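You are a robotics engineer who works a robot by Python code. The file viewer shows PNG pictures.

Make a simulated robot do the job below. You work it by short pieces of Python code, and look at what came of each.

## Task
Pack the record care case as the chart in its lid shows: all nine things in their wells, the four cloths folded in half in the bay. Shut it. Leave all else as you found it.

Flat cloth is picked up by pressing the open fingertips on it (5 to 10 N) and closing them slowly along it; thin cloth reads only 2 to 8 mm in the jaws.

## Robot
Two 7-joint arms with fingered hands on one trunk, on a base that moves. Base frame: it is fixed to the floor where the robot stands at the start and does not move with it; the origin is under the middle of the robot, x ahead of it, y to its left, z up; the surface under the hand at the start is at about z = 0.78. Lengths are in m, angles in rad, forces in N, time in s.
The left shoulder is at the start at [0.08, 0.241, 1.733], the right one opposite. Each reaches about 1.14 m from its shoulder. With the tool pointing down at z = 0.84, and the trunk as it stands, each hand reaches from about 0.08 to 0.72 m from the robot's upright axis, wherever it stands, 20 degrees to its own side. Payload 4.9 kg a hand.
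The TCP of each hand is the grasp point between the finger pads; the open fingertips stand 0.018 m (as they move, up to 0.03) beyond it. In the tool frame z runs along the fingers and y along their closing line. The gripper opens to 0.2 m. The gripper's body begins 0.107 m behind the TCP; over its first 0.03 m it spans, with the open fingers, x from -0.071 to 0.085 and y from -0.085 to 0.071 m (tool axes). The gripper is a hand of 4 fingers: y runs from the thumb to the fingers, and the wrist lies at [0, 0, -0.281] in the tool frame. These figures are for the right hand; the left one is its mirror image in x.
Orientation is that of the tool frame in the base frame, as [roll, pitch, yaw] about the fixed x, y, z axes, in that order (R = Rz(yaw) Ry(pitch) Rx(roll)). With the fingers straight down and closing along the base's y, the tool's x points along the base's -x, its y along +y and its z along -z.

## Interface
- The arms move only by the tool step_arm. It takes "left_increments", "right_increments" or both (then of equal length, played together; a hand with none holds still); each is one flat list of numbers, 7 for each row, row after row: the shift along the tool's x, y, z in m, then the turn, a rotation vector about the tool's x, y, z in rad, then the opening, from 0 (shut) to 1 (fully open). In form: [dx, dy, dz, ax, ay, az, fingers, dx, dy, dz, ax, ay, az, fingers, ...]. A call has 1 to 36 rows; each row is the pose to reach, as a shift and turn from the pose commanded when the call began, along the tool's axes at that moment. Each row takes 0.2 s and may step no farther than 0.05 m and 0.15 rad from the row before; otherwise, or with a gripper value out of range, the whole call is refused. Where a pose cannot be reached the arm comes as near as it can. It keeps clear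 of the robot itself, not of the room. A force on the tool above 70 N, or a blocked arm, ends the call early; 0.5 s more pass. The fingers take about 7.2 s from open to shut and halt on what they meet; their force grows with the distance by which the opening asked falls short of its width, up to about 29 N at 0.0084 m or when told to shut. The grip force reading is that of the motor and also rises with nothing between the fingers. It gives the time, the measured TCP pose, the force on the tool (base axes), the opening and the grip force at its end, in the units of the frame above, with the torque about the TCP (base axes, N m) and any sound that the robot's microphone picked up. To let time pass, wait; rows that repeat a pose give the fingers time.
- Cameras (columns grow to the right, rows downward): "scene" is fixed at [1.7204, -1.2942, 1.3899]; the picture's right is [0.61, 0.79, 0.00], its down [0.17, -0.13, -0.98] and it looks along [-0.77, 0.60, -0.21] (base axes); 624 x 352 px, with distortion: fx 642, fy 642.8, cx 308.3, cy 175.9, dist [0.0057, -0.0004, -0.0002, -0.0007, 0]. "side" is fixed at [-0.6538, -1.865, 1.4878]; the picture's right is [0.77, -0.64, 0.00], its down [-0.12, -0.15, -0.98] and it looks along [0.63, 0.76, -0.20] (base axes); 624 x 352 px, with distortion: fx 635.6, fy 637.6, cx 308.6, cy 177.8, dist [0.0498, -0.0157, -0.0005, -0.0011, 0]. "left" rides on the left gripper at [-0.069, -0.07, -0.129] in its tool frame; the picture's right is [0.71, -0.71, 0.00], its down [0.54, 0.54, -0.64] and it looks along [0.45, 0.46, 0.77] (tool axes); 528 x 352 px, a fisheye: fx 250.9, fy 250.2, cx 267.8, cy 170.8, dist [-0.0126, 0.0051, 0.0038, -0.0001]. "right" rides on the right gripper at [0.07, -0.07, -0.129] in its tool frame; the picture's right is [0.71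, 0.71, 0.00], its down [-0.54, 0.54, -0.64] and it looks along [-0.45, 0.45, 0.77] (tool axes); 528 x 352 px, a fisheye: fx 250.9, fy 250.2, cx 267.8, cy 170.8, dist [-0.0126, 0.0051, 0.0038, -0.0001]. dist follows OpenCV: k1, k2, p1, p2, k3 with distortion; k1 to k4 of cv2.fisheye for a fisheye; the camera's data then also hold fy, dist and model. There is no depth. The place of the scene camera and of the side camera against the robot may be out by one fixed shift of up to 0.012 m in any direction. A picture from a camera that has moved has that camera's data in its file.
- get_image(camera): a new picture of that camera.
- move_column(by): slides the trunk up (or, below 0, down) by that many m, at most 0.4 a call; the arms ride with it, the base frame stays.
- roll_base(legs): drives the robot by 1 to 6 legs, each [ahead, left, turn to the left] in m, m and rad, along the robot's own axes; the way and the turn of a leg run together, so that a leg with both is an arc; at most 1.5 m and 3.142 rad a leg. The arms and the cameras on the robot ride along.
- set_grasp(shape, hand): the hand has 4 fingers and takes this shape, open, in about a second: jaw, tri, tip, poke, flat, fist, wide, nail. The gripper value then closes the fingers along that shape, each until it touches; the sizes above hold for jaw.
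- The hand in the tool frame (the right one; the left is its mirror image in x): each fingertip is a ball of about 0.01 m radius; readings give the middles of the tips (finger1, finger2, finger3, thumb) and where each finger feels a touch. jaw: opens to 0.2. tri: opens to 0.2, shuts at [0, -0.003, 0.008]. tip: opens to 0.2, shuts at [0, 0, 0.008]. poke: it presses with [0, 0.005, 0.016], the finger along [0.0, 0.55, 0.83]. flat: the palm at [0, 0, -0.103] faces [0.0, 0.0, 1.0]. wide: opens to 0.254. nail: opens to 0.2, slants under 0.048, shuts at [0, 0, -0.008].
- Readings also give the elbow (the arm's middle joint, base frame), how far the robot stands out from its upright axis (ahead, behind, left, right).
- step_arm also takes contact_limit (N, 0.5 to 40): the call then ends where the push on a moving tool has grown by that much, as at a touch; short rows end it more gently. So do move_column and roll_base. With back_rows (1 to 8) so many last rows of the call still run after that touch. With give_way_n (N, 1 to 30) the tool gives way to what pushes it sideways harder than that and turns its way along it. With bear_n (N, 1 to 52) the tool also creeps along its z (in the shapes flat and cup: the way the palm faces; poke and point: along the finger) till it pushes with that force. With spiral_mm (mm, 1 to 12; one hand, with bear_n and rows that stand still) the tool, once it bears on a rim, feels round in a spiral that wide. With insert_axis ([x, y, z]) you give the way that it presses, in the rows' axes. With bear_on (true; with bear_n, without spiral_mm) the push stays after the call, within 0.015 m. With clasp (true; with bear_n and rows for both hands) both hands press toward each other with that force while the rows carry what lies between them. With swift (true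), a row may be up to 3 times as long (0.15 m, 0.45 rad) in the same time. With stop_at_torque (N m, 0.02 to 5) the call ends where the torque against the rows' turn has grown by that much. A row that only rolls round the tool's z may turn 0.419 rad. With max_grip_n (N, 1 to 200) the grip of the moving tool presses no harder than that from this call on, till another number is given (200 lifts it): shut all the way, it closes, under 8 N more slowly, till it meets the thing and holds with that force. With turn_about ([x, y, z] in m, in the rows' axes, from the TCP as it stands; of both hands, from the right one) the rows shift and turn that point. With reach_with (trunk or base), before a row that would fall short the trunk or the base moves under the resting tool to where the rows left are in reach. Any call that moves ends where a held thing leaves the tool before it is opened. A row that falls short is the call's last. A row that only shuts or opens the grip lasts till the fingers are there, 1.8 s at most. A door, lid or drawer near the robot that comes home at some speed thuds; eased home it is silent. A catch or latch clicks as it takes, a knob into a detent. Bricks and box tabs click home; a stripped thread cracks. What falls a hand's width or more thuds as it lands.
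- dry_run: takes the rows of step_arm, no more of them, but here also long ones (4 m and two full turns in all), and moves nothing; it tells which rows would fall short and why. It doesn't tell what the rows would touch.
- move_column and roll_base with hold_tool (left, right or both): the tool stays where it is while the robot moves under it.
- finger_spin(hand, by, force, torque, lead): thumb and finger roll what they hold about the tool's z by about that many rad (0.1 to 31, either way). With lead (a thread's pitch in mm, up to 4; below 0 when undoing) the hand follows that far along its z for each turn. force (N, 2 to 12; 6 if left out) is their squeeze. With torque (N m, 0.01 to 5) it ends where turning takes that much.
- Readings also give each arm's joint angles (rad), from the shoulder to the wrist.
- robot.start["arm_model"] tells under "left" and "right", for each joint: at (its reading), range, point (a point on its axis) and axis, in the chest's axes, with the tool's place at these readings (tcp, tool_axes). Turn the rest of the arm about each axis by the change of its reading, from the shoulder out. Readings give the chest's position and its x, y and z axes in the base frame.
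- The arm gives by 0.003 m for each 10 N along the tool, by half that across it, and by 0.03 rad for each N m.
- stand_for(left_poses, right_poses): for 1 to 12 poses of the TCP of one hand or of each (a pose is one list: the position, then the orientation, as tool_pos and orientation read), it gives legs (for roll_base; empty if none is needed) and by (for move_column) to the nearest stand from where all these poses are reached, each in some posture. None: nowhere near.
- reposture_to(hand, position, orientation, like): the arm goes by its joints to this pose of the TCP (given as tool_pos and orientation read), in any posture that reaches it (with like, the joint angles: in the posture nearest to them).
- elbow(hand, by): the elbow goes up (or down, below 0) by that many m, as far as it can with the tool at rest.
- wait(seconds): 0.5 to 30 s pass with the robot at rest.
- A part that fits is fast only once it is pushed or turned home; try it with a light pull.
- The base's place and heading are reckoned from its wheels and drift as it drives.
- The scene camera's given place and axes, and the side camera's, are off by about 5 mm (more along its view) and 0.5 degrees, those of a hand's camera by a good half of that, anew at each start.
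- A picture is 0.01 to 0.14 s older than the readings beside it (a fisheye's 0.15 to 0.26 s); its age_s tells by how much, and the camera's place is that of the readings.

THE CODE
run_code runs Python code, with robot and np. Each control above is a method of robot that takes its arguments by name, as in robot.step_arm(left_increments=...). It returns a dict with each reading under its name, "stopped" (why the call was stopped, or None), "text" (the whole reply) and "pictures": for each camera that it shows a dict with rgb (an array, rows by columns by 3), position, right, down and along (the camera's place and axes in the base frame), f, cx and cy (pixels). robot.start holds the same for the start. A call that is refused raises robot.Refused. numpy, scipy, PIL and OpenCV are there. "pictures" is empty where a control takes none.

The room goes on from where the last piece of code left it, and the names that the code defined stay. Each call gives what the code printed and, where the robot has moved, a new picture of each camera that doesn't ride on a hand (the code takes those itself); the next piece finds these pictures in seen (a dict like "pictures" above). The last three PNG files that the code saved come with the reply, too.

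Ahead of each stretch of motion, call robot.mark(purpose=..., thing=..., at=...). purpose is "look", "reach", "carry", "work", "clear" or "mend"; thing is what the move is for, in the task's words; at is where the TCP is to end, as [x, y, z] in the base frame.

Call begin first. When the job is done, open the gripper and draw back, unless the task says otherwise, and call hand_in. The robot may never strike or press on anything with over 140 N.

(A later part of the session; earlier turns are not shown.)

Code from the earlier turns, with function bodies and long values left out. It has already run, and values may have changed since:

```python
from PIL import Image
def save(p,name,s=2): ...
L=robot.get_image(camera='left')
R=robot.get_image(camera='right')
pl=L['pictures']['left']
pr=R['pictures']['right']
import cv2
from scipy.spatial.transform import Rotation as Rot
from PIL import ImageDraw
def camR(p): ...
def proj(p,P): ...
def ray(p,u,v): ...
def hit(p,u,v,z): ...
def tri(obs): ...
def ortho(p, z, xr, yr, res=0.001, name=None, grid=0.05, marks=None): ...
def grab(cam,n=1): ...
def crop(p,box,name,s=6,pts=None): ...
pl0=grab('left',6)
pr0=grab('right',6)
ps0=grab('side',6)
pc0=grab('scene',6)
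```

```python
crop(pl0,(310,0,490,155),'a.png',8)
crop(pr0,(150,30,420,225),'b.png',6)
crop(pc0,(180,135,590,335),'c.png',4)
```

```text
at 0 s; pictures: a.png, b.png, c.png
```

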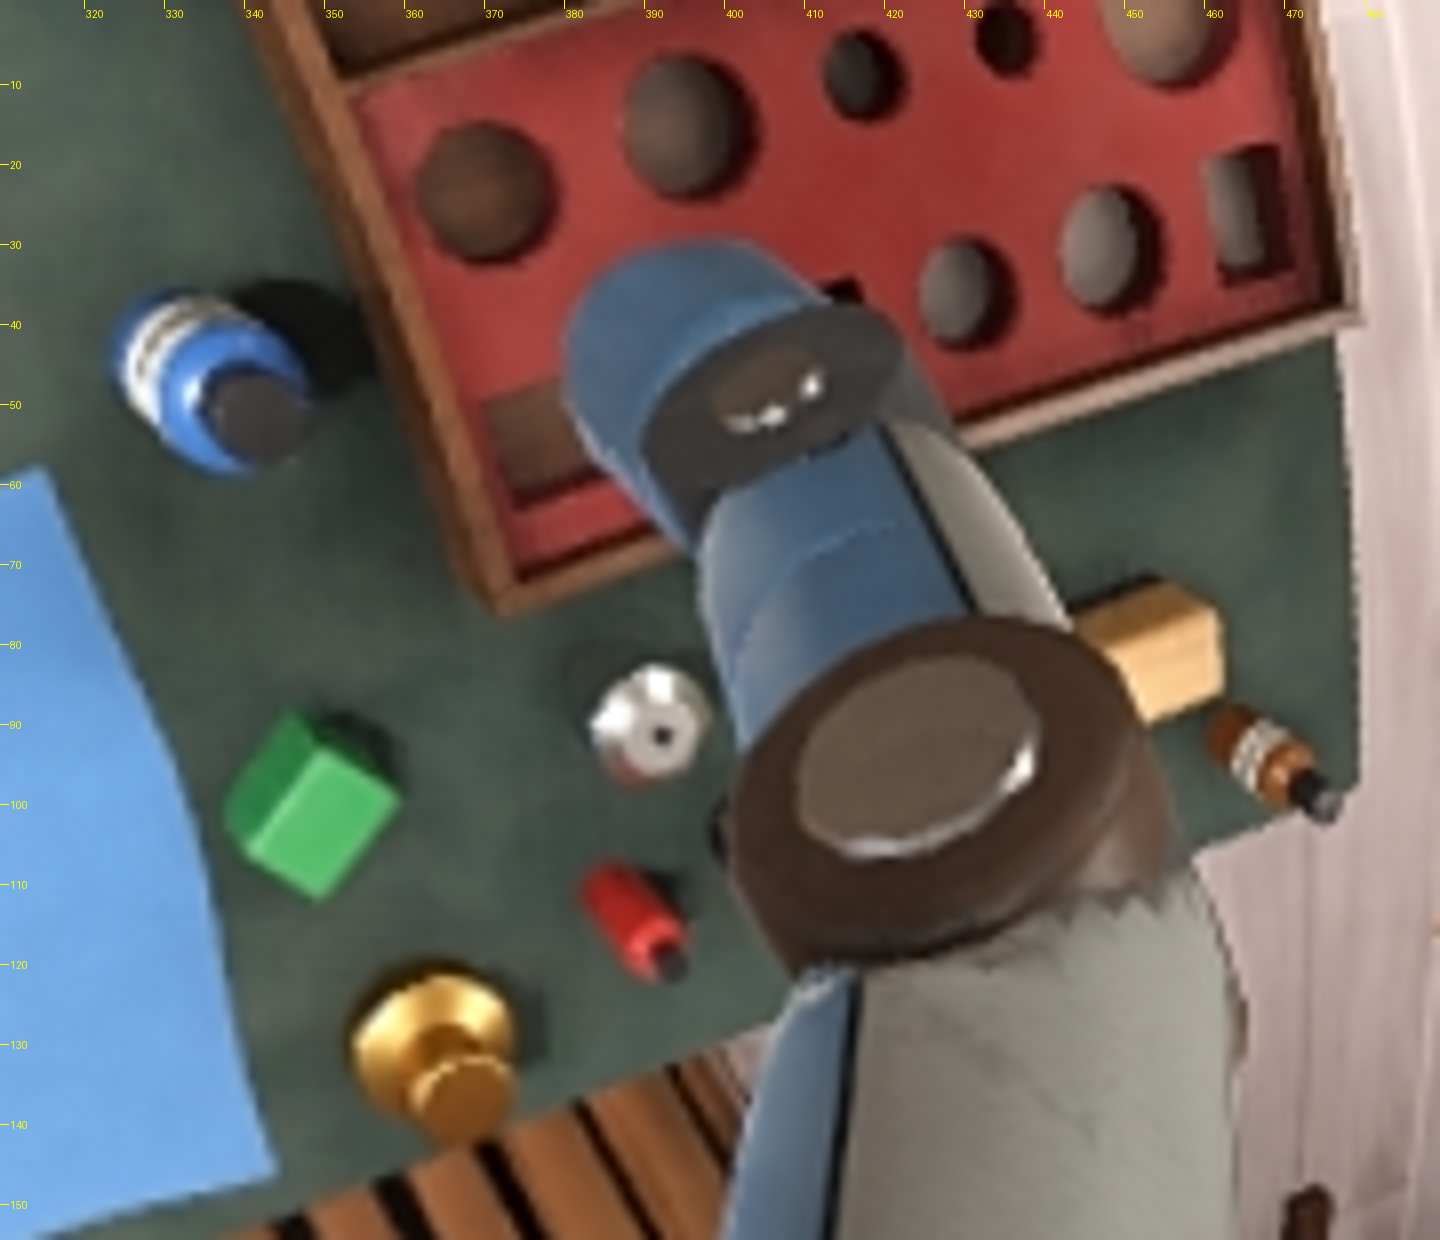

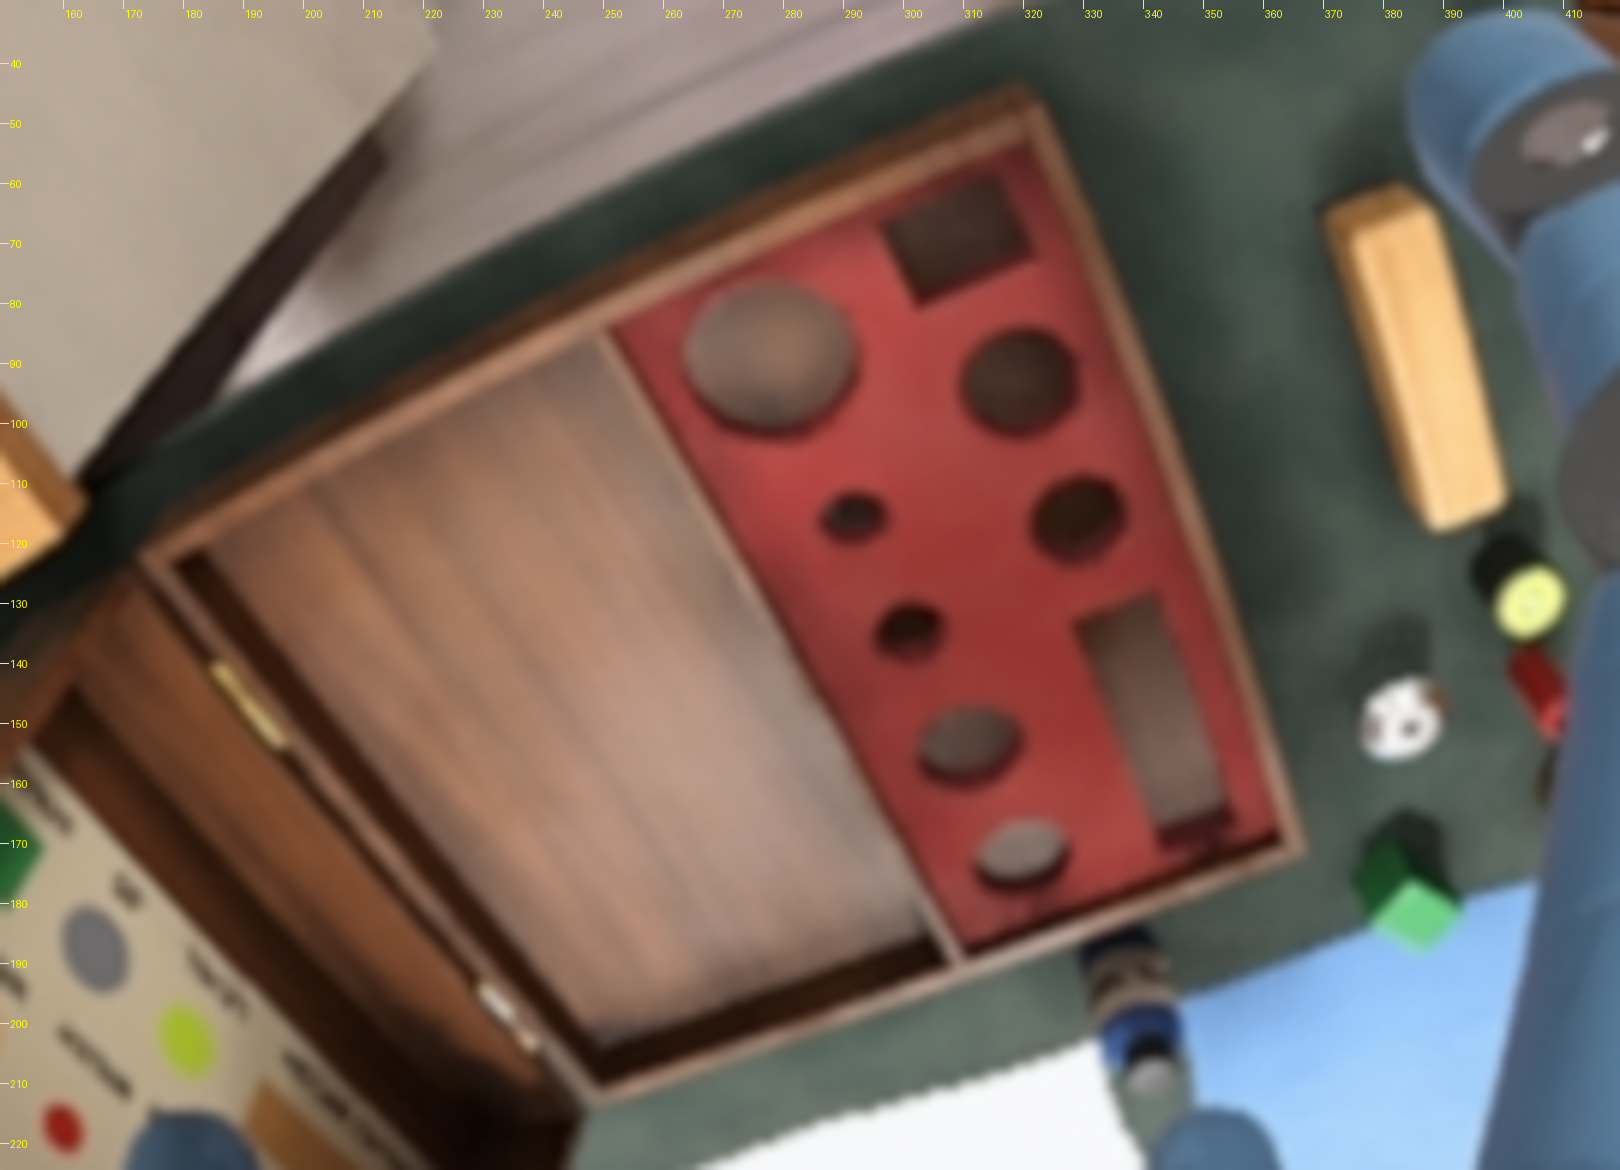

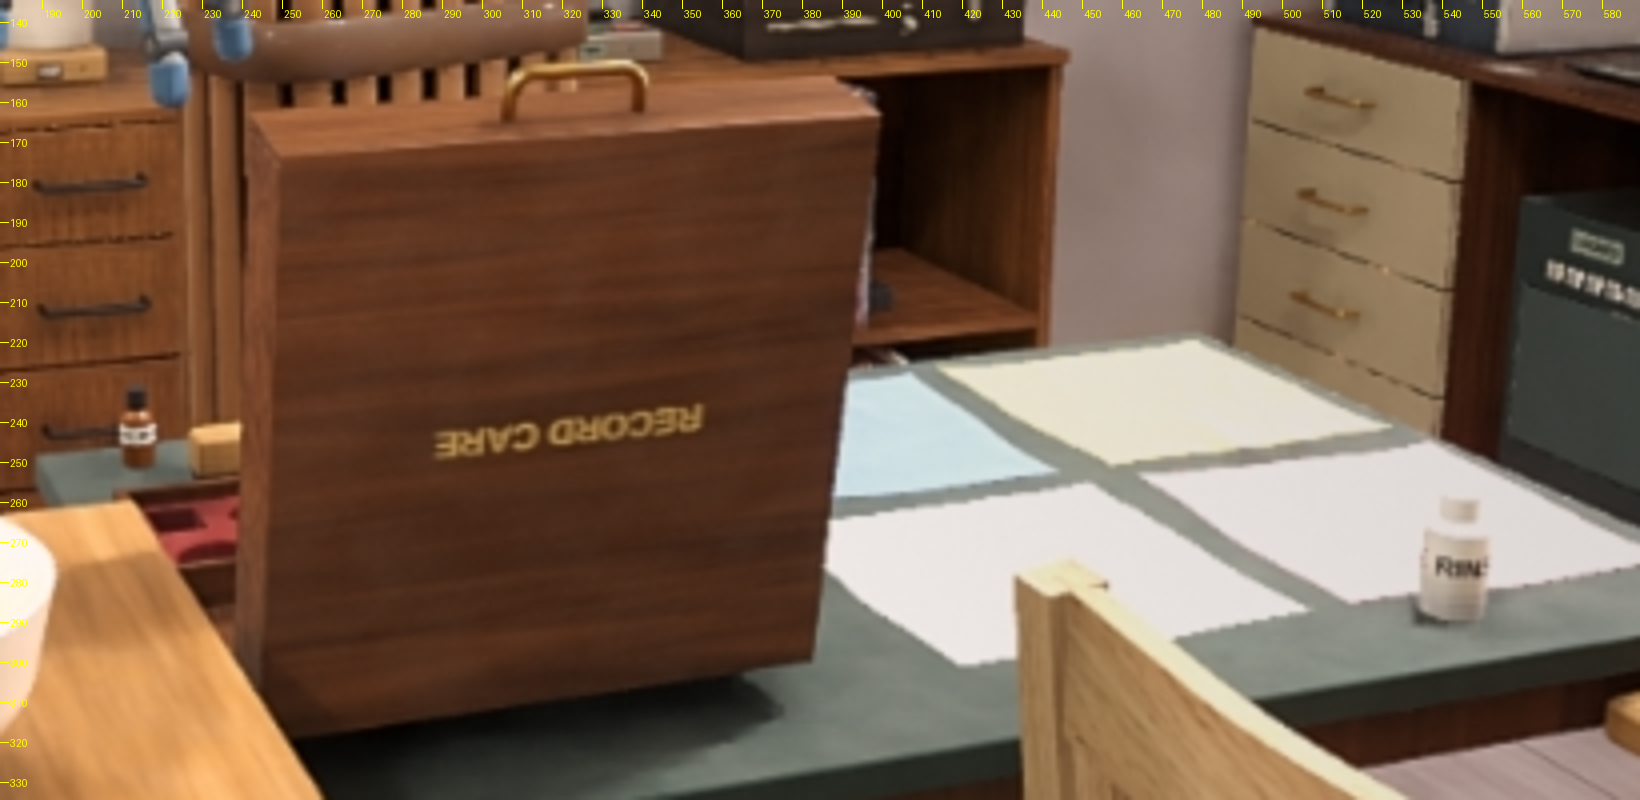

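```python
from scipy.optimize import least_squares
cams0={'L':pl0,'R':pr0,'S':ps0,'C':pc0}
cv={'L':(310,0,8),'R':(150,30,6),'C':(180,135,4),'S':(135,145,6),'l':(0,0,3)}
O={
'wWASH':dict(L=(487,192),R=(1021,854),S=(795,738)),
'wRINSE':dict(L=(691,128),R=(969,746),S=(829,774)),
'wSTY':dict(L=(865,76),R=(910,632),S=(868,810)),
'wRED':dict(L=(1007,38),R=(854,517),S=(897,844)),
'wLEV':dict(L=(968,293),R=(1078,520),S=(743,841)),
'w45':dict(L=(1113,250),R=(1019,382),S=(775,879)),
'wSp_fl':dict(L=(1203,155),R=(918,308)),'wSp_fr':dict(L=(1278,143),R=(880,222)),'wSp_nr':dict(L=(1295,270),R=(998,172)),'wSp_nl':dict(L=(1222,285),R=(1034,256)),
'wBr_fl':dict(L=(483,398),R=(1162,850)),'wBr_nl':dict(L=(517,510),R=(1235,825)),'wBr_fr':dict(L=(855,275),R=(1073,622)),
'FL':dict(L=(500,615),R=(1305,853),S=(578,720)),'FR':dict(L=(1362,322),R=(1040,105),S=(752,928),C=(113,492)),
'BL':dict(R=(595,1105),S=(1140,648)),'BR':dict(R=(138,555),S=(1390,835)),
'wash':dict(L=(258,415),R=(1150,1078),S=(712,600)),'green':dict(L=(322,825),R=(1415,916),S=(472,692)),
'a45':dict(L=(662,736),R=(1410,727),S=(493,755)),'red':dict(L=(672,965),S=(361,733)),'weight':dict(L=(463,1100),S=(291,700)),
'level':dict(R=(1530,602),S=(390,803)),'sty':dict(L=(1326,806),S=(405,895),C=(136,390)),'rinse':dict(C=(1461,500),S=(985,395),l=(285,75)),
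'y_fl':dict(l=(404,458),S=(465,468),C=(1393,427)),'y_fr':dict(l=(599,333),S=(556,570),C=(1113,465)),'y_nr':dict(l=(754,543),S=(150,613),C=(935,366)),'y_nl':dict(l=(563,622),S=(88,510),C=(1197,339)),
'b_fl':dict(l=(642,303),S=(582,586),C=(1060,471)),'b_nr':dict(l=(1033,440),S=(210,757)),'b_nl':dict(l=(778,528),S=(165,622),C=(908,373)),
'w_nl':dict(l=(618,284),S=(610,577),C=(1090,483)),'w_fl':dict(l=(434,20),S=(988,533),C=(1311,609)),'w_fr':dict(S=(1140,640),C=(960,665)),
'p_nr':dict(l=(574,311),S=(590,563),C=(1140,476)),'p_fr':dict(l=(406,46),S=(972,527),C=(1350,603)),'p_fl':dict(l=(220,223),S=(866,434)),'p_nl':dict(S=(515,464),C=(1428,442)),
'lid_rl':dict(S=(1248,72),C=(835,76)),'lid_rr':dict(S=(1507,175),C=(252,113)),'lid_br':dict(S=(1620,180),C=(281,157)),
'h_lf':dict(S=(1398,103),C=(640,110)),'h_rf':dict(S=(1462,128),C=(510,120)),'h_lt':dict(S=(1408,66),C=(637,66)),'h_rt':dict(S=(1465,88),C=(516,72)),
}
def px(k,c): u0,v0,s=cv[k]; return (u0+c[0]/s-.5,v0+c[1]/s-.5)
obs0={n:[(k.upper(),)+px(k,c) for k,c in d.items()] for n,d in O.items()}
def adj(p,x):
    q=dict(p); Rm=Rot.from_rotvec(x[3:6]).as_matrix()
    q['position']=p['position']+x[:3]
    for k in('right','down','along'): q[k]=Rm@p[k]
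    return q
names=list(obs0); X0=np.array([tri([(cams0[k],u,v) for k,u,v in obs0[n]])[0] for n in names])
ck=list(cams0)
sig={'L':(0.003,0.005),'R':(0.003,0.005),'S':(0.010,0.009),'C':(0.010,0.009)}
def f(x):
    cs={k:adj(cams0[k],x[6*i:6*i+6]) for i,k in enumerate(ck)}
    X=x[24:].reshape(-1,3); r=[]
    for i,k in enumerate(ck): r+=list(x[6*i:6*i+3]/sig[k][0])+list(x[6*i+3:6*i+6]/sig[k][1])
    for j,n in enumerate(names):
        for k,u,v in obs0[n]: r+=list((proj(cs[k],X[j])-(u,v))/0.5)
    cl=[j for j,n in enumerate(names) if n[1]=='_' and n[0] in 'ybwp']
    r+=list((X[cl,2]-X[cl,2].mean())/0.001)
    return np.array(r)
s=least_squares(f,np.r_[np.zeros(24),X0.ravel()],loss='soft_l1',x_scale=0.01)
cams={k:adj(cams0[k],s.x[6*i:6*i+6]) for i,k in enumerate(ck)}
print(s.x[:24].reshape(4,6).round(4))
P0=dict(zip(names,s.x[24:].reshape(-1,3)))
d=P0['FL']-P0['FR']; TH=-np.arctan2(d[0],d[1]); print('theta',np.degrees(TH))
for n in names:
    c,sn=np.cos(TH),np.sin(TH); X=P0[n]
    print(n,X.round(4),'uv',np.round([c*X[0]+sn*X[1],-sn*X[0]+c*X[1]],4),[np.round(np.linalg.norm(proj(cams[k],X)-(u,v)),1) for k,u,v in obs0[n]])
```

```text
[[ 0.0002 -0.001   0.0027 -0.0005  0.0011 -0.0053]
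 [-0.      0.0011 -0.0019  0.0026  0.0021  0.0009]
 [-0.0003 -0.0102 -0.0009  0.0021  0.0031  0.009 ]
 [-0.0014  0.0074 -0.0037  0.0019 -0.     -0.0059]]
theta -17.990286872171076
wWASH [ 0.4753 -0.27    0.8001] uv [ 0.5355 -0.11  ] [np.float64(0.1), np.float64(0.4), np.float64(0.4)]
wRINSE [ 0.4558 -0.3288  0.8017] uv [ 0.535  -0.1719] [np.float64(0.1), np.float64(0.1), np.float64(0.2)]
wSTY [ 0.4388 -0.3836  0.8023] uv [ 0.5358 -0.2293] [np.float64(0.2), np.float64(0.0), np.float64(0.4)]
wRED [ 0.4225 -0.4314  0.8019] uv [ 0.5351 -0.2799] [np.float64(0.0), np.float64(0.0), np.float64(0.0)]
wLEV [ 0.3671 -0.3775  0.8017] uv [ 0.4658 -0.2457] [np.float64(0.1), np.float64(0.2), np.float64(0.2)]
w45 [ 0.3496 -0.431   0.8016] uv [ 0.4656 -0.3019] [np.float64(0.1), np.float64(0.2), np.float64(0.2)]
wSp_fl [ 0.3572 -0.4745  0.8046] uv [ 0.4863 -0.341 ] [np.float64(0.4), np.float64(0.3)]
wSp_fr [ 0.3463 -0.5038  0.8054] uv [ 0.4849 -0.3722] [np.float64(0.1), np.float64(0.0)]
wSp_nr [ 0.3084 -0.4913  0.8052] uv [ 0.4451 -0.372 ] [np.float64(0.3), np.float64(0.2)]
wSp_nl [ 0.3183 -0.4623  0.8034] uv [ 0.4455 -0.3414] [np.float64(0.0), np.float64(0.0)]
wBr_fl [ 0.4313 -0.2331  0.8026] uv [ 0.4822 -0.0885] [np.float64(0.2), np.float64(0.3)]
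wBr_nl [ 0.4005 -0.2223  0.8039] uv [ 0.4496 -0.0877] [np.float64(0.1), np.float64(0.1)]
wBr_fr [ 0.3936 -0.3469  0.8036] uv [ 0.4815 -0.2084] [np.float64(0.2), np.float64(0.2)]
FL [ 0.3839 -0.1988  0.8146] uv [ 0.4265 -0.0705] [np.float64(0.2), np.float64(0.4), np.float64(0.4)]
FR [ 0.2853 -0.5025  0.8154] uv [ 0.4265 -0.3898] [np.float64(0.2), np.float64(0.1), np.float64(0.2), np.float64(0.2)]
BL [ 0.6955 -0.2991  0.8136] uv [ 0.7539 -0.0697] [np.float64(0.1), np.float64(0.2)]
BR [ 0.5968 -0.6036  0.815 ] uv [ 0.754  -0.3898] [np.float64(0.2), np.float64(0.3)]
wash [ 0.4866 -0.1779  0.8556] uv [ 0.5178 -0.0189] [np.float64(0.1), np.float64(0.3), np.float64(0.4)]
green [ 0.3648 -0.1221  0.8119] uv [ 0.3847 -0.0035] [np.float64(0.1), np.float64(0.4), np.float64(0.4)]
a45 [ 0.3192 -0.219   0.8124] uv [ 0.3712 -0.1097] [np.float64(0.2), np.float64(0.3), np.float64(0.5)]
red [ 0.2633 -0.1812  0.8284] uv [ 0.3064 -0.091 ] [np.float64(0.0), np.float64(0.0)]
weight [ 0.2656 -0.1034  0.8249] uv [ 0.2846 -0.0163] [np.float64(0.3), np.float64(0.3)]
level [ 0.2508 -0.2318  0.8076] uv [ 0.3101 -0.143 ] [np.float64(0.0), np.float64(0.0)]
sty [ 0.1572 -0.4114  0.8367] uv [ 0.2766 -0.3427] [np.float64(0.3), np.float64(0.2), np.float64(0.1)]
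rinse [0.8953 0.0961 0.8509] uv [0.8219 0.368 ] [np.float64(0.1), np.float64(0.2), np.float64(0.1)]
y_fl [0.6599 0.3888 0.779 ] uv [0.5076 0.5736] [np.float64(0.3), np.float64(0.5), np.float64(0.2)]
y_fr [0.5861 0.1498 0.7784] uv [0.5112 0.3235] [np.float64(0.2), np.float64(0.5), np.float64(0.3)]
y_nr [0.343  0.2277 0.7792] uv [0.2559 0.3225] [np.float64(0.5), np.float64(0.2), np.float64(0.8)]
y_nl [0.4162 0.4686 0.7786] uv [0.2511 0.5742] [np.float64(0.3), np.float64(0.2), np.float64(0.3)]
b_fl [0.576  0.1045 0.7792] uv [0.5156 0.2773] [np.float64(0.1), np.float64(0.3), np.float64(0.4)]
b_nr [ 0.2508 -0.0339  0.7786] uv [0.249  0.0452] [np.float64(0.1), np.float64(0.2)]
b_nl [0.3396 0.1986 0.7792] uv [0.2617 0.2938] [np.float64(0.4), np.float64(0.4), np.float64(0.5)]
w_nl [0.6006 0.1057 0.7786] uv [0.5386 0.2861] [np.float64(0.4), np.float64(0.4), np.float64(0.5)]
w_fl [0.8419 0.0273 0.7793] uv [0.7923 0.286 ] [np.float64(0.1), np.float64(0.3), np.float64(0.1)]
w_fr [ 0.7688 -0.2117  0.7798] uv [0.7966 0.0361] [np.float64(0.4), np.float64(0.3)]
p_nr [0.6127 0.1479 0.7781] uv [0.5371 0.3299] [np.float64(0.2), np.float64(0.6), np.float64(0.2)]
p_fr [0.85   0.056  0.7787] uv [0.7912 0.3158] [np.float64(0.1), np.float64(0.6), np.float64(0.1)]
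p_fl [0.935  0.2903 0.7788] uv [0.7996 0.5648] [np.float64(0.2), np.float64(0.4)]
p_nl [0.6962 0.3791 0.7787] uv [0.5451 0.5756] [np.float64(0.1), np.float64(0.2)]
lid_rl [ 0.7573 -0.3177  1.1407] uv [ 0.8184 -0.0682] [np.float64(0.4), np.float64(0.2)]
lid_rr [ 0.6522 -0.6189  1.1401] uv [ 0.8115 -0.3872] [np.float64(0.5), np.float64(0.3)]
lid_br [ 0.7102 -0.6393  1.1311] uv [ 0.8729 -0.3887] [np.float64(0.3), np.float64(0.2)]
h_lf [ 0.748  -0.447   1.1373] uv [ 0.8495 -0.1942] [np.float64(0.9), np.float64(0.3)]
h_rf [ 0.7274 -0.5148  1.1369] uv [ 0.8509 -0.265 ] [np.float64(0.5), np.float64(0.3)]
h_lt [ 0.7502 -0.4515  1.1601] uv [ 0.853  -0.1977] [np.float64(0.0), np.float64(0.0)]
h_rt [ 0.73   -0.5133  1.1603] uv [ 0.8528 -0.2627] [np.float64(0.5), np.float64(0.3)]
at 0 s; pictures: none, as the robot has not moved
```

```python
TH=np.radians(-18.0)
RT=Rot.from_euler('z',TH).as_matrix()
def W(u,v=None,z=None):
    a=np.asarray(u,float) if v is None else np.array([u,v,z],float)
    return a@RT.T
def T(X): return np.asarray(X,float)@RT
def orthoT(p,z,ur,vr,res=0.0005,name=None,grid=0.02,marks=None,lines=None):
    us=np.arange(ur[1],ur[0],-res); vs=np.arange(vr[1],vr[0],-res)
    U,V=np.meshgrid(us,vs,indexing='ij')
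    uv=proj(p,W(np.stack([U,V,np.full_like(U,z)],-1))).astype(np.float32)
    im=cv2.remap(p['rgb'].astype(np.uint8),uv[...,0],uv[...,1],cv2.INTER_CUBIC)
    I=Image.fromarray(im); D=ImageDraw.Draw(I,'RGBA')
    if grid:
        for x in np.arange(np.ceil(ur[0]/grid)*grid,ur[1],grid):
            r=(ur[1]-x)/res; D.line([(0,r),(I.width,r)],fill=(0,255,255,50)); D.text((2,r),f'{x:.2f}',fill=(255,255,0,255))
        for y in np.arange(np.ceil(vr[0]/grid)*grid,vr[1],grid):
            c=(vr[1]-y)/res; D.line([(c,0),(c,I.height)],fill=(0,255,255,50)); D.text((c+2,2),f'{y:.2f}',fill=(255,255,0,255))
    for m in marks or []:
        c=(vr[1]-m[1])/res; r=(ur[1]-m[0])/res
        if len(m)>2:
            rr=m[2]/res; D.ellipse([c-rr,r-rr,c+rr,r+rr],outline=(0,255,0,255))
        D.line([(c-4,r),(c+4,r)],fill=(255,0,255,255)); D.line([(c,r-4),(c,r+4)],fill=(255,0,255,255))
    for l in lines or []:
        D.line([((vr[1]-q[1])/res,(ur[1]-q[0])/res) for q in l],fill=(0,255,0,255))
    if name: I.save(name)
    return I
def hcat(ims,name):
    w=sum(i.width for i in ims); h=max(i.height for i in ims); I=Image.new('RGB',(w,h)); x=0
    for i in ims: I.paste(i,(x,0)); x+=i.width
    I.save(name); return I
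def vcat(ims,name):
    w=max(i.width for i in ims); h=sum(i.height for i in ims); I=Image.new('RGB',(w,h)); y=0
    for i in ims: I.paste(i,(0,y)); y+=i.height
    I.save(name); return I
orthoT(cams['R'],0.812,(0.24,0.78),(-0.42,0.04),0.0004,'a.png')
orthoT(cams['L'],0.812,(0.24,0.60),(-0.42,0.06),0.0004,'b.png')
# chart
def chart(p,res=0.0004):
    a=np.radians(10.7); e=np.array([np.sin(a),0,np.cos(a)]); n=np.array([np.cos(a),0,-np.sin(a)])
    o=np.array([0.754,-0.07,0.815])+0.055*n
    S,V=np.meshgrid(np.arange(0.33,0,-res),np.arange(0,0.32,res),indexing='ij')
    X=o+S[...,None]*e+V[...,None]*np.array([0,-1,0])
    uv=proj(p,W(X)).astype(np.float32)
    return Image.fromarray(cv2.remap(p['rgb'],uv[...,0],uv[...,1],cv2.INTER_CUBIC))
hcat([chart(cams['R']),chart(cams['S'])],'c.png')
```

```text
at 0 s; pictures: a.png, b.png, c.png
```

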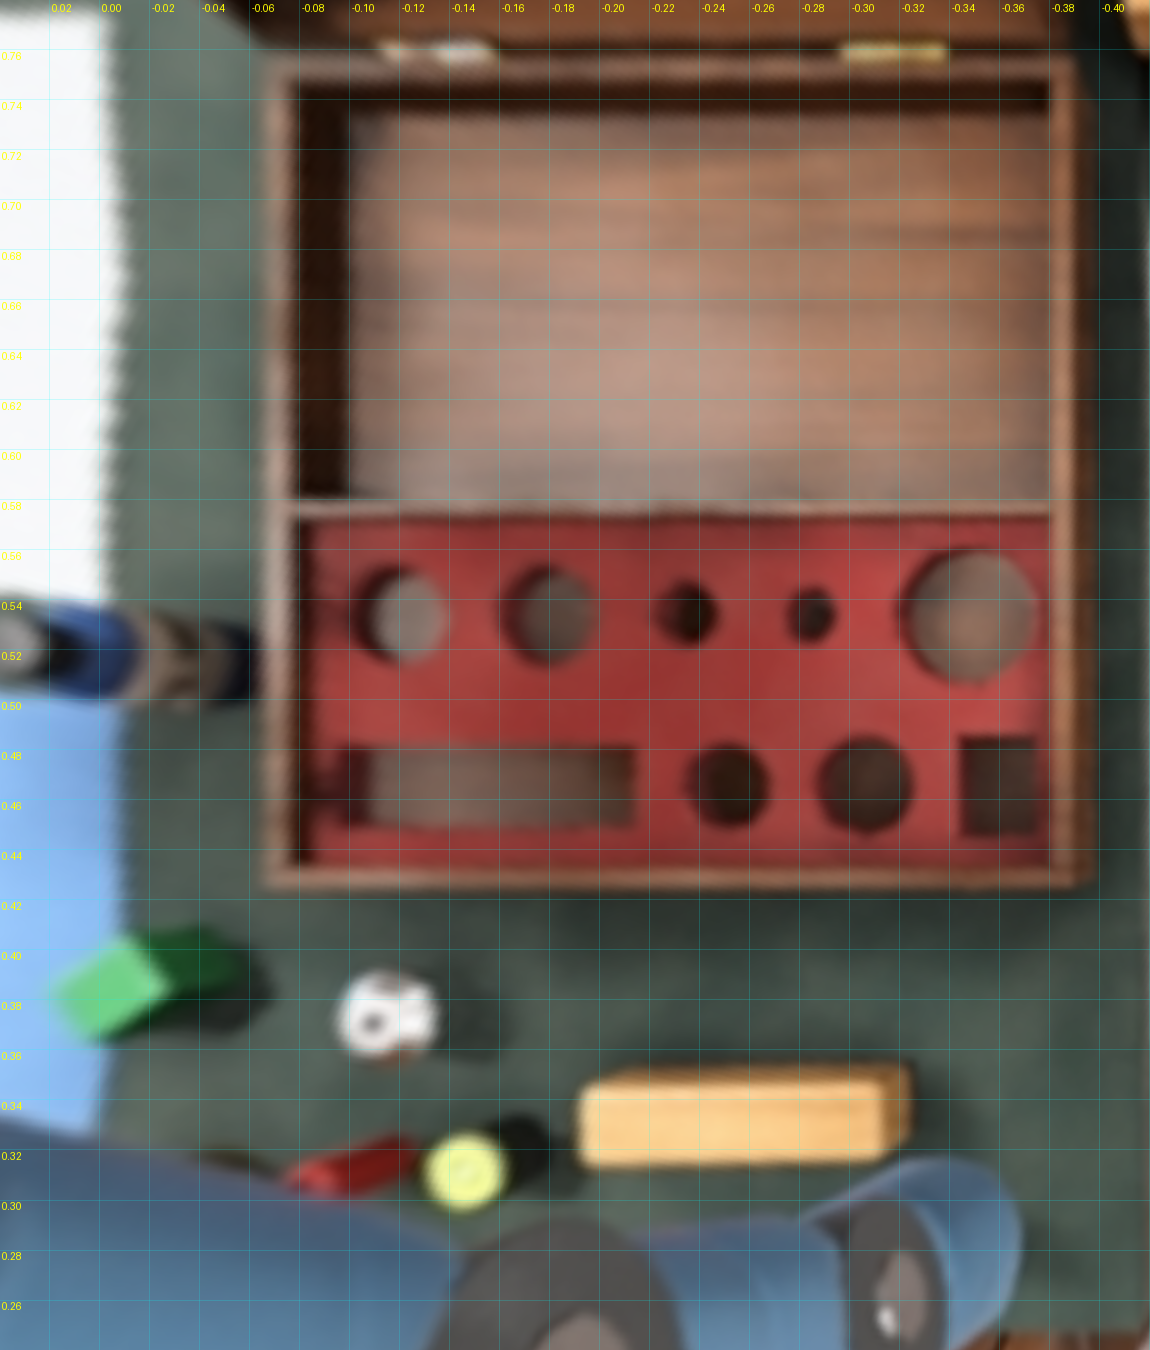

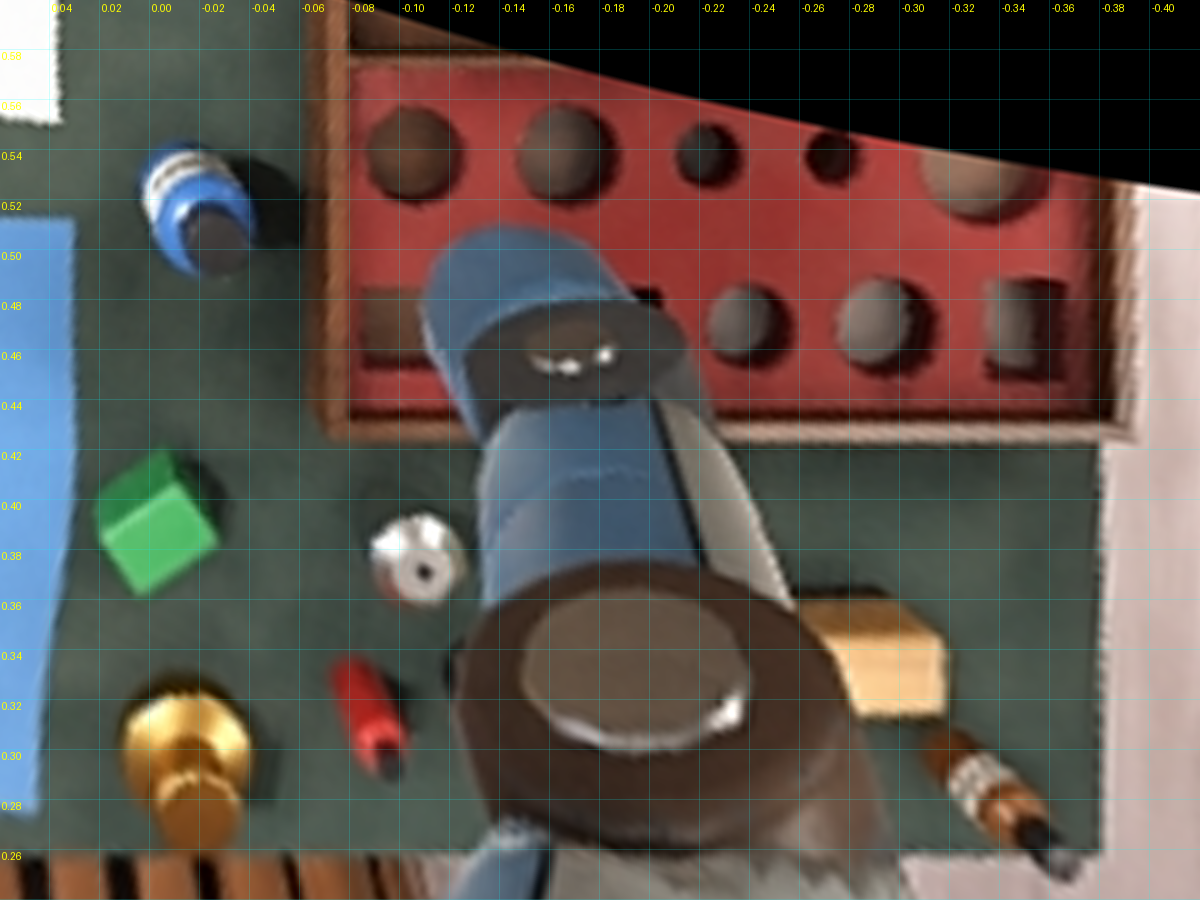

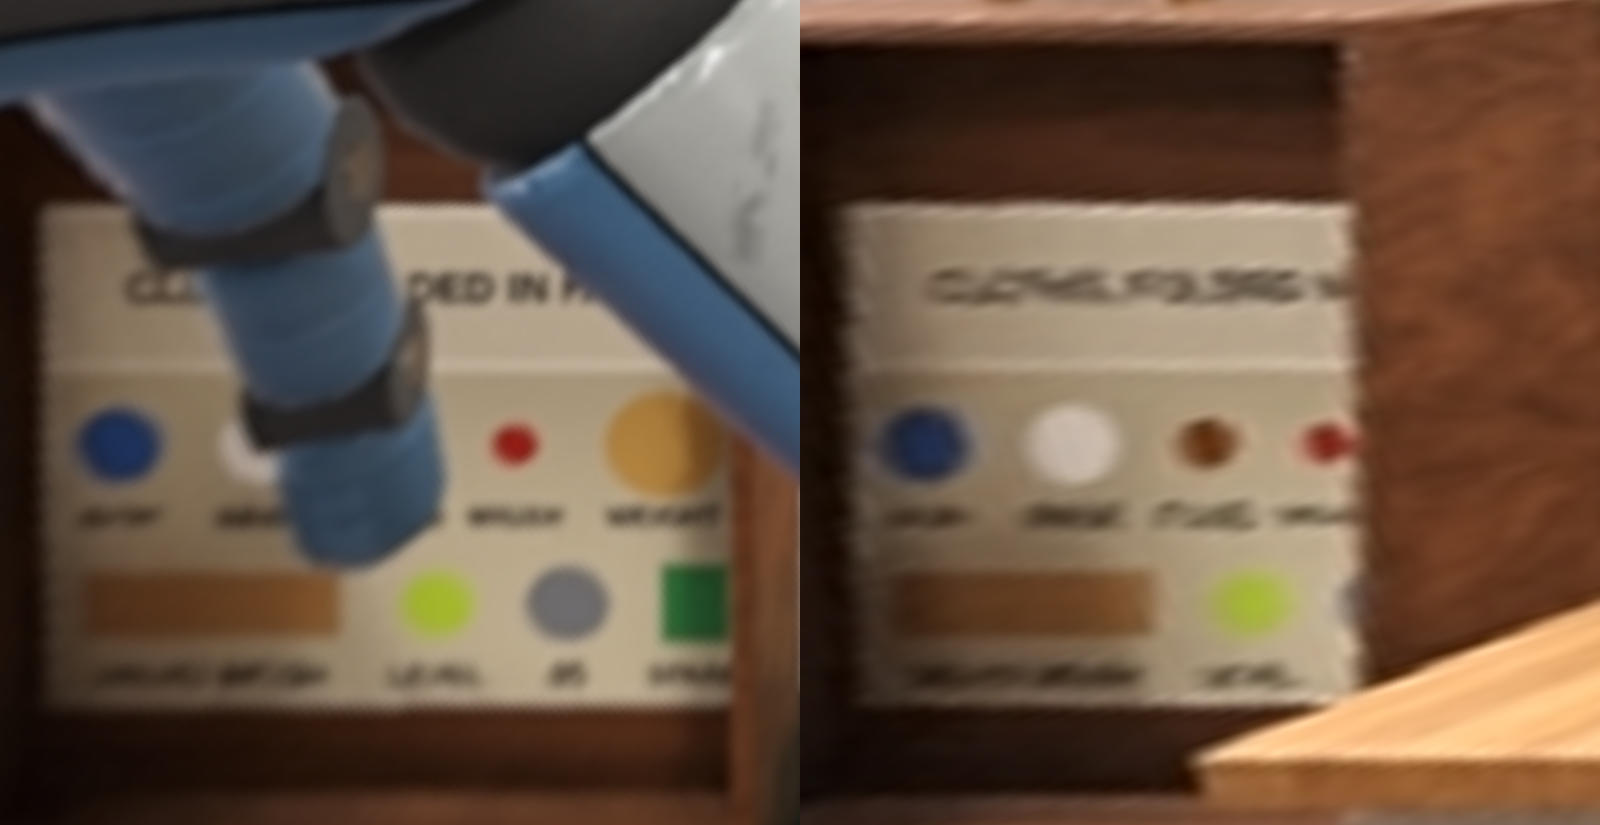

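```python
from scipy.spatial.transform import Slerp
from scipy.interpolate import PchipInterpolator
ST=dict(robot.start)
def upd(r):
    global ST
    for k,v in r.items():
        if k not in('pictures',): ST[k]=v
    return r
D0=np.diag([-1.,1,-1])
def Rd(yaw,tilt=0,roll=0):
    # table frame; tilt>0: fingers point away from robot (+u); roll>0: fingers point to +v
    return Rot.from_euler('y',-np.radians(tilt)).as_matrix()@Rot.from_euler('x',np.radians(roll)).as_matrix()@Rot.from_euler('z',np.radians(yaw)).as_matrix()@D0
def pose(h,s=None):
    s=s or ST
    return T(s[h+'_tool_pos']), RT.T@Rot.from_euler('xyz',s[h+'_orientation']).as_matrix()
def yawof(R): M=R@D0; return np.degrees(np.arctan2(M[1,0],M[0,0]))
G={'left':1.0,'right':1.0}
def mkrows(h,seq):
    p0,R0=pose(h); out=[]
    for p,R,g in seq:
        out+=list(R0.T@(np.asarray(p)-p0))+list(Rot.from_matrix(R0.T@R).as_rotvec())+[float(np.clip(g,0,1))]
    return [float(x) for x in out]
def ease(n):
    t=np.arange(1,n+1)/n
    return 0.35*t+0.65*(0.5-0.5*np.cos(np.pi*t))
def curve(h,wps,n=None,w=None,vmax=0.04,rmax=0.12,wend=1.0,start=None,knots=None):
    # wps: list of (pos,R or None); smooth curve through them
    p0,R0=start or pose(h); P=[p0]; Rs=[R0]
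    for p,R in wps: P.append(np.array(p,float)); Rs.append(R)
    P=np.array(P); d=np.r_[0,np.cumsum(np.maximum(np.linalg.norm(np.diff(P,axis=0),axis=1),1e-4))]
    s=d/d[-1] if knots is None else np.array(knots,float)
    f=PchipInterpolator(s,P,axis=0)
    idx=[i for i,R in enumerate(Rs) if R is not None]
    if idx[-1]!=len(Rs)-1: Rs[-1]=Rs[idx[-1]]; idx.append(len(Rs)-1)
    sl=Slerp(s[idx],Rot.from_matrix([Rs[i] for i in idx]))
    g0=G[h]; g1=g0 if w is None else w/0.2
    m=n or 2
    while True:
        e=np.clip(ease(m),0,1); PP=f(e); RR=sl(e)
        dp=np.linalg.norm(np.diff(np.vstack([p0,PP]),axis=0),axis=1).max()
        allR=Rot.concatenate([Rot.from_matrix([R0]),RR]); dr=(allR[:-1].inv()*allR[1:]).magnitude().max()
        if dp<=vmax and dr<=rmax: break
        m+=1
    return [(PP[i],RR[i].as_matrix(),g0+(g1-g0)*min(1,(i+1)/max(1,m*wend))) for i in range(m)]
def show(h):
    p,R=pose(h)
    print(h,'T',p.round(4),'yaw %.1f'%yawof(R),'z',R[:,2].round(3),'w',ST[h+'_gripper_width'],'gf',ST[h+'_grasp_force'],'F',T(ST[h+'_contact_force']).round(1),'tq',T(ST[h+'_torque']).round(2),'q',ST[h+'_joint angles'])
def run(left=None,right=None,**kw):
    a={}
    if left is not None: a['left_increments']=mkrows('left',left)
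    if right is not None: a['right_increments']=mkrows('right',right)
    r=upd(robot.step_arm(**a,**kw))
    if left is not None: G['left']=left[-1][2]
    if right is not None: G['right']=right[-1][2]
    extra=[l for l in r['text'].split('\n') if not any(l.startswith(x) for x in('left_','right_','t:','trunk travel','robot x','stands out','chest')) or 'touch' in l]
    print('t',r['t'],'stopped:',r['stopped'],extra)
    for h,x in(('left',left),('right',right)):
        if x is not None: show(h)
    return r
def dry(left=None,right=None):
    a={}
    if left is not None: a['left_increments']=mkrows('left',left)
    if right is not None: a['right_increments']=mkrows('right',right)
    r=robot.dry_run(**a); print(r['text']); return r
def mark(purpose,thing,at): robot.mark(purpose=purpose,thing=thing,at=[float(x) for x in W(at)])
def wpose(p,R): return [float(x) for x in list(W(p))+list(Rot.from_matrix(RT@R).as_euler('xyz'))]
show('left'); show('right')
dry(right=[((0.331,-0.253,0.88),Rd(45),.4),((0.331,-0.253,0.81),Rd(45),.4),((0.465,-0.148,0.81),Rd(45),.4),((0.31,-0.143,0.81),Rd(45),.4),((0.385,-0.003,0.81),Rd(37),.4),((0.465,-0.356,0.82),Rd(90),.4),((0.285,-0.016,0.82),Rd(45),.4),((0.535,-0.342,0.82),Rd(45),.4),((0.277,-0.343,0.83),Rd(45),.4),((0.535,-0.229,0.83),Rd(45),.4)])
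cl={'blue':(0.383,0.163),'yellow':(0.381,0.448),'white':(0.667,0.161),'pink':(0.668,0.446)}
Lp=[wpose((u,v+0.095,0.785),Rd(-135)) for u,v in cl.values()]+[wpose((0.61,-0.135,0.80),Rd(-135)),wpose((0.73,-0.135,0.915),Rd(-135,20))]
Rp=[wpose((u,v-0.095,0.785),Rd(-45)) for u,v in cl.values()]+[wpose((0.61,-0.325,0.80),Rd(-45)),wpose((0.73,-0.325,0.915),Rd(-45,20))]
r=robot.stand_for(left_poses=Lp,right_poses=Rp); print(r['text'])
r=robot.stand_for(left_poses=[wpose((0.822,0.368,0.85),Rd(-135)),wpose((0.535,-0.172,0.85),Rd(-135))]); print(r['text'])
```

```text
left T [0.5786 0.105  1.1792] yaw 18.0 z [-0.002 -0.001 -1.   ] w 0.1998 gf 0.1 F [0. 0. 0.] tq [0. 0. 0.] q [-1.435, 0.827, 1.443, 1.632, -0.826, -1.705, 1.477]
right T [ 0.5209 -0.4237  1.1264] yaw 18.0 z [-0.002  0.001 -1.   ] w 0.1998 gf 0.1 F [0. 0. 0.] tq [0. 0. 0.] q [-0.997, -0.766, 1.239, 2.002, 0.717, -1.667, -1.614]
every row is in reach
right fingertips at the last pose, as now bent (base frame): [[0.34, -0.432, 0.823], [0.387, -0.285, 0.823], [0.534, -0.333, 0.823], [0.487, -0.48, 0.823]]
legs: [[0.225, 0.0, 0.0]]
by: -0.2
legs: [[0.225, 0.0, 0.0]]
by: -0.3
at 0 s; pictures: scene, side
```

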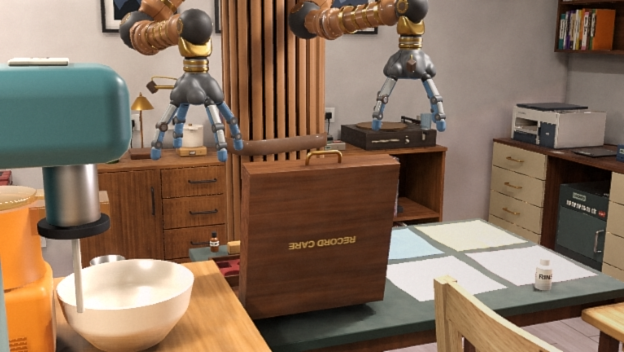

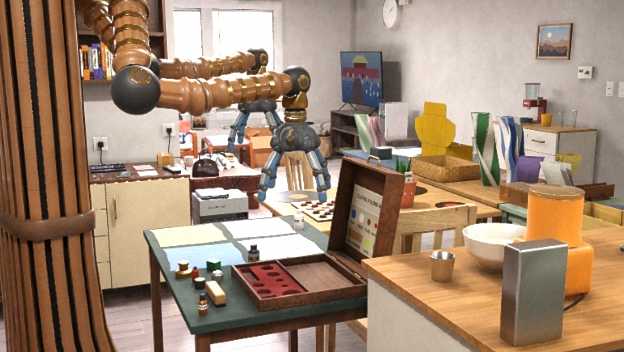

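```python
VIEWS=[('right',pr0),('left',pl0)]
def snap(h,n=4,keep=True):
    p=grab(h,n); p['state']=dict(ST)
    if keep: VIEWS.append((h,p))
    return p
mark('reach','velvet brush',(0.331,-0.253,0.81))
run(right=curve('right',[((0.425,-0.29,0.965),Rd(45))],n=12,w=0.135))
p1=snap('right'); save(p1,'a.png',3)
orthoT(p1,0.802,(0.24,0.62),(-0.42,0.04),0.0004,'b.png')
print(ST['right_fingertips'])
```

```text
t 3.5 stopped: None ["right joints allow a turn about the tool's z of: [3.665, -1.745]"]
right T [ 0.424  -0.2893  0.9655] yaw 44.9 z [ 0.004 -0.001 -1.   ] w 0.134 gf 0.1 F [ 0.8 -0.8  1.1] tq [0.21 0.19 0.01] q [-0.935, -0.77, 0.688, 1.925, 0.468, -1.309, -1.765]
[[0.0774, 0.0002, 0.0078], [0.0, 0.077, 0.008], [-0.0767, 0.0, 0.0078], [-0.0003, -0.0772, 0.0082]]
at 4 s; pictures: scene, side, a.png, b.png
```

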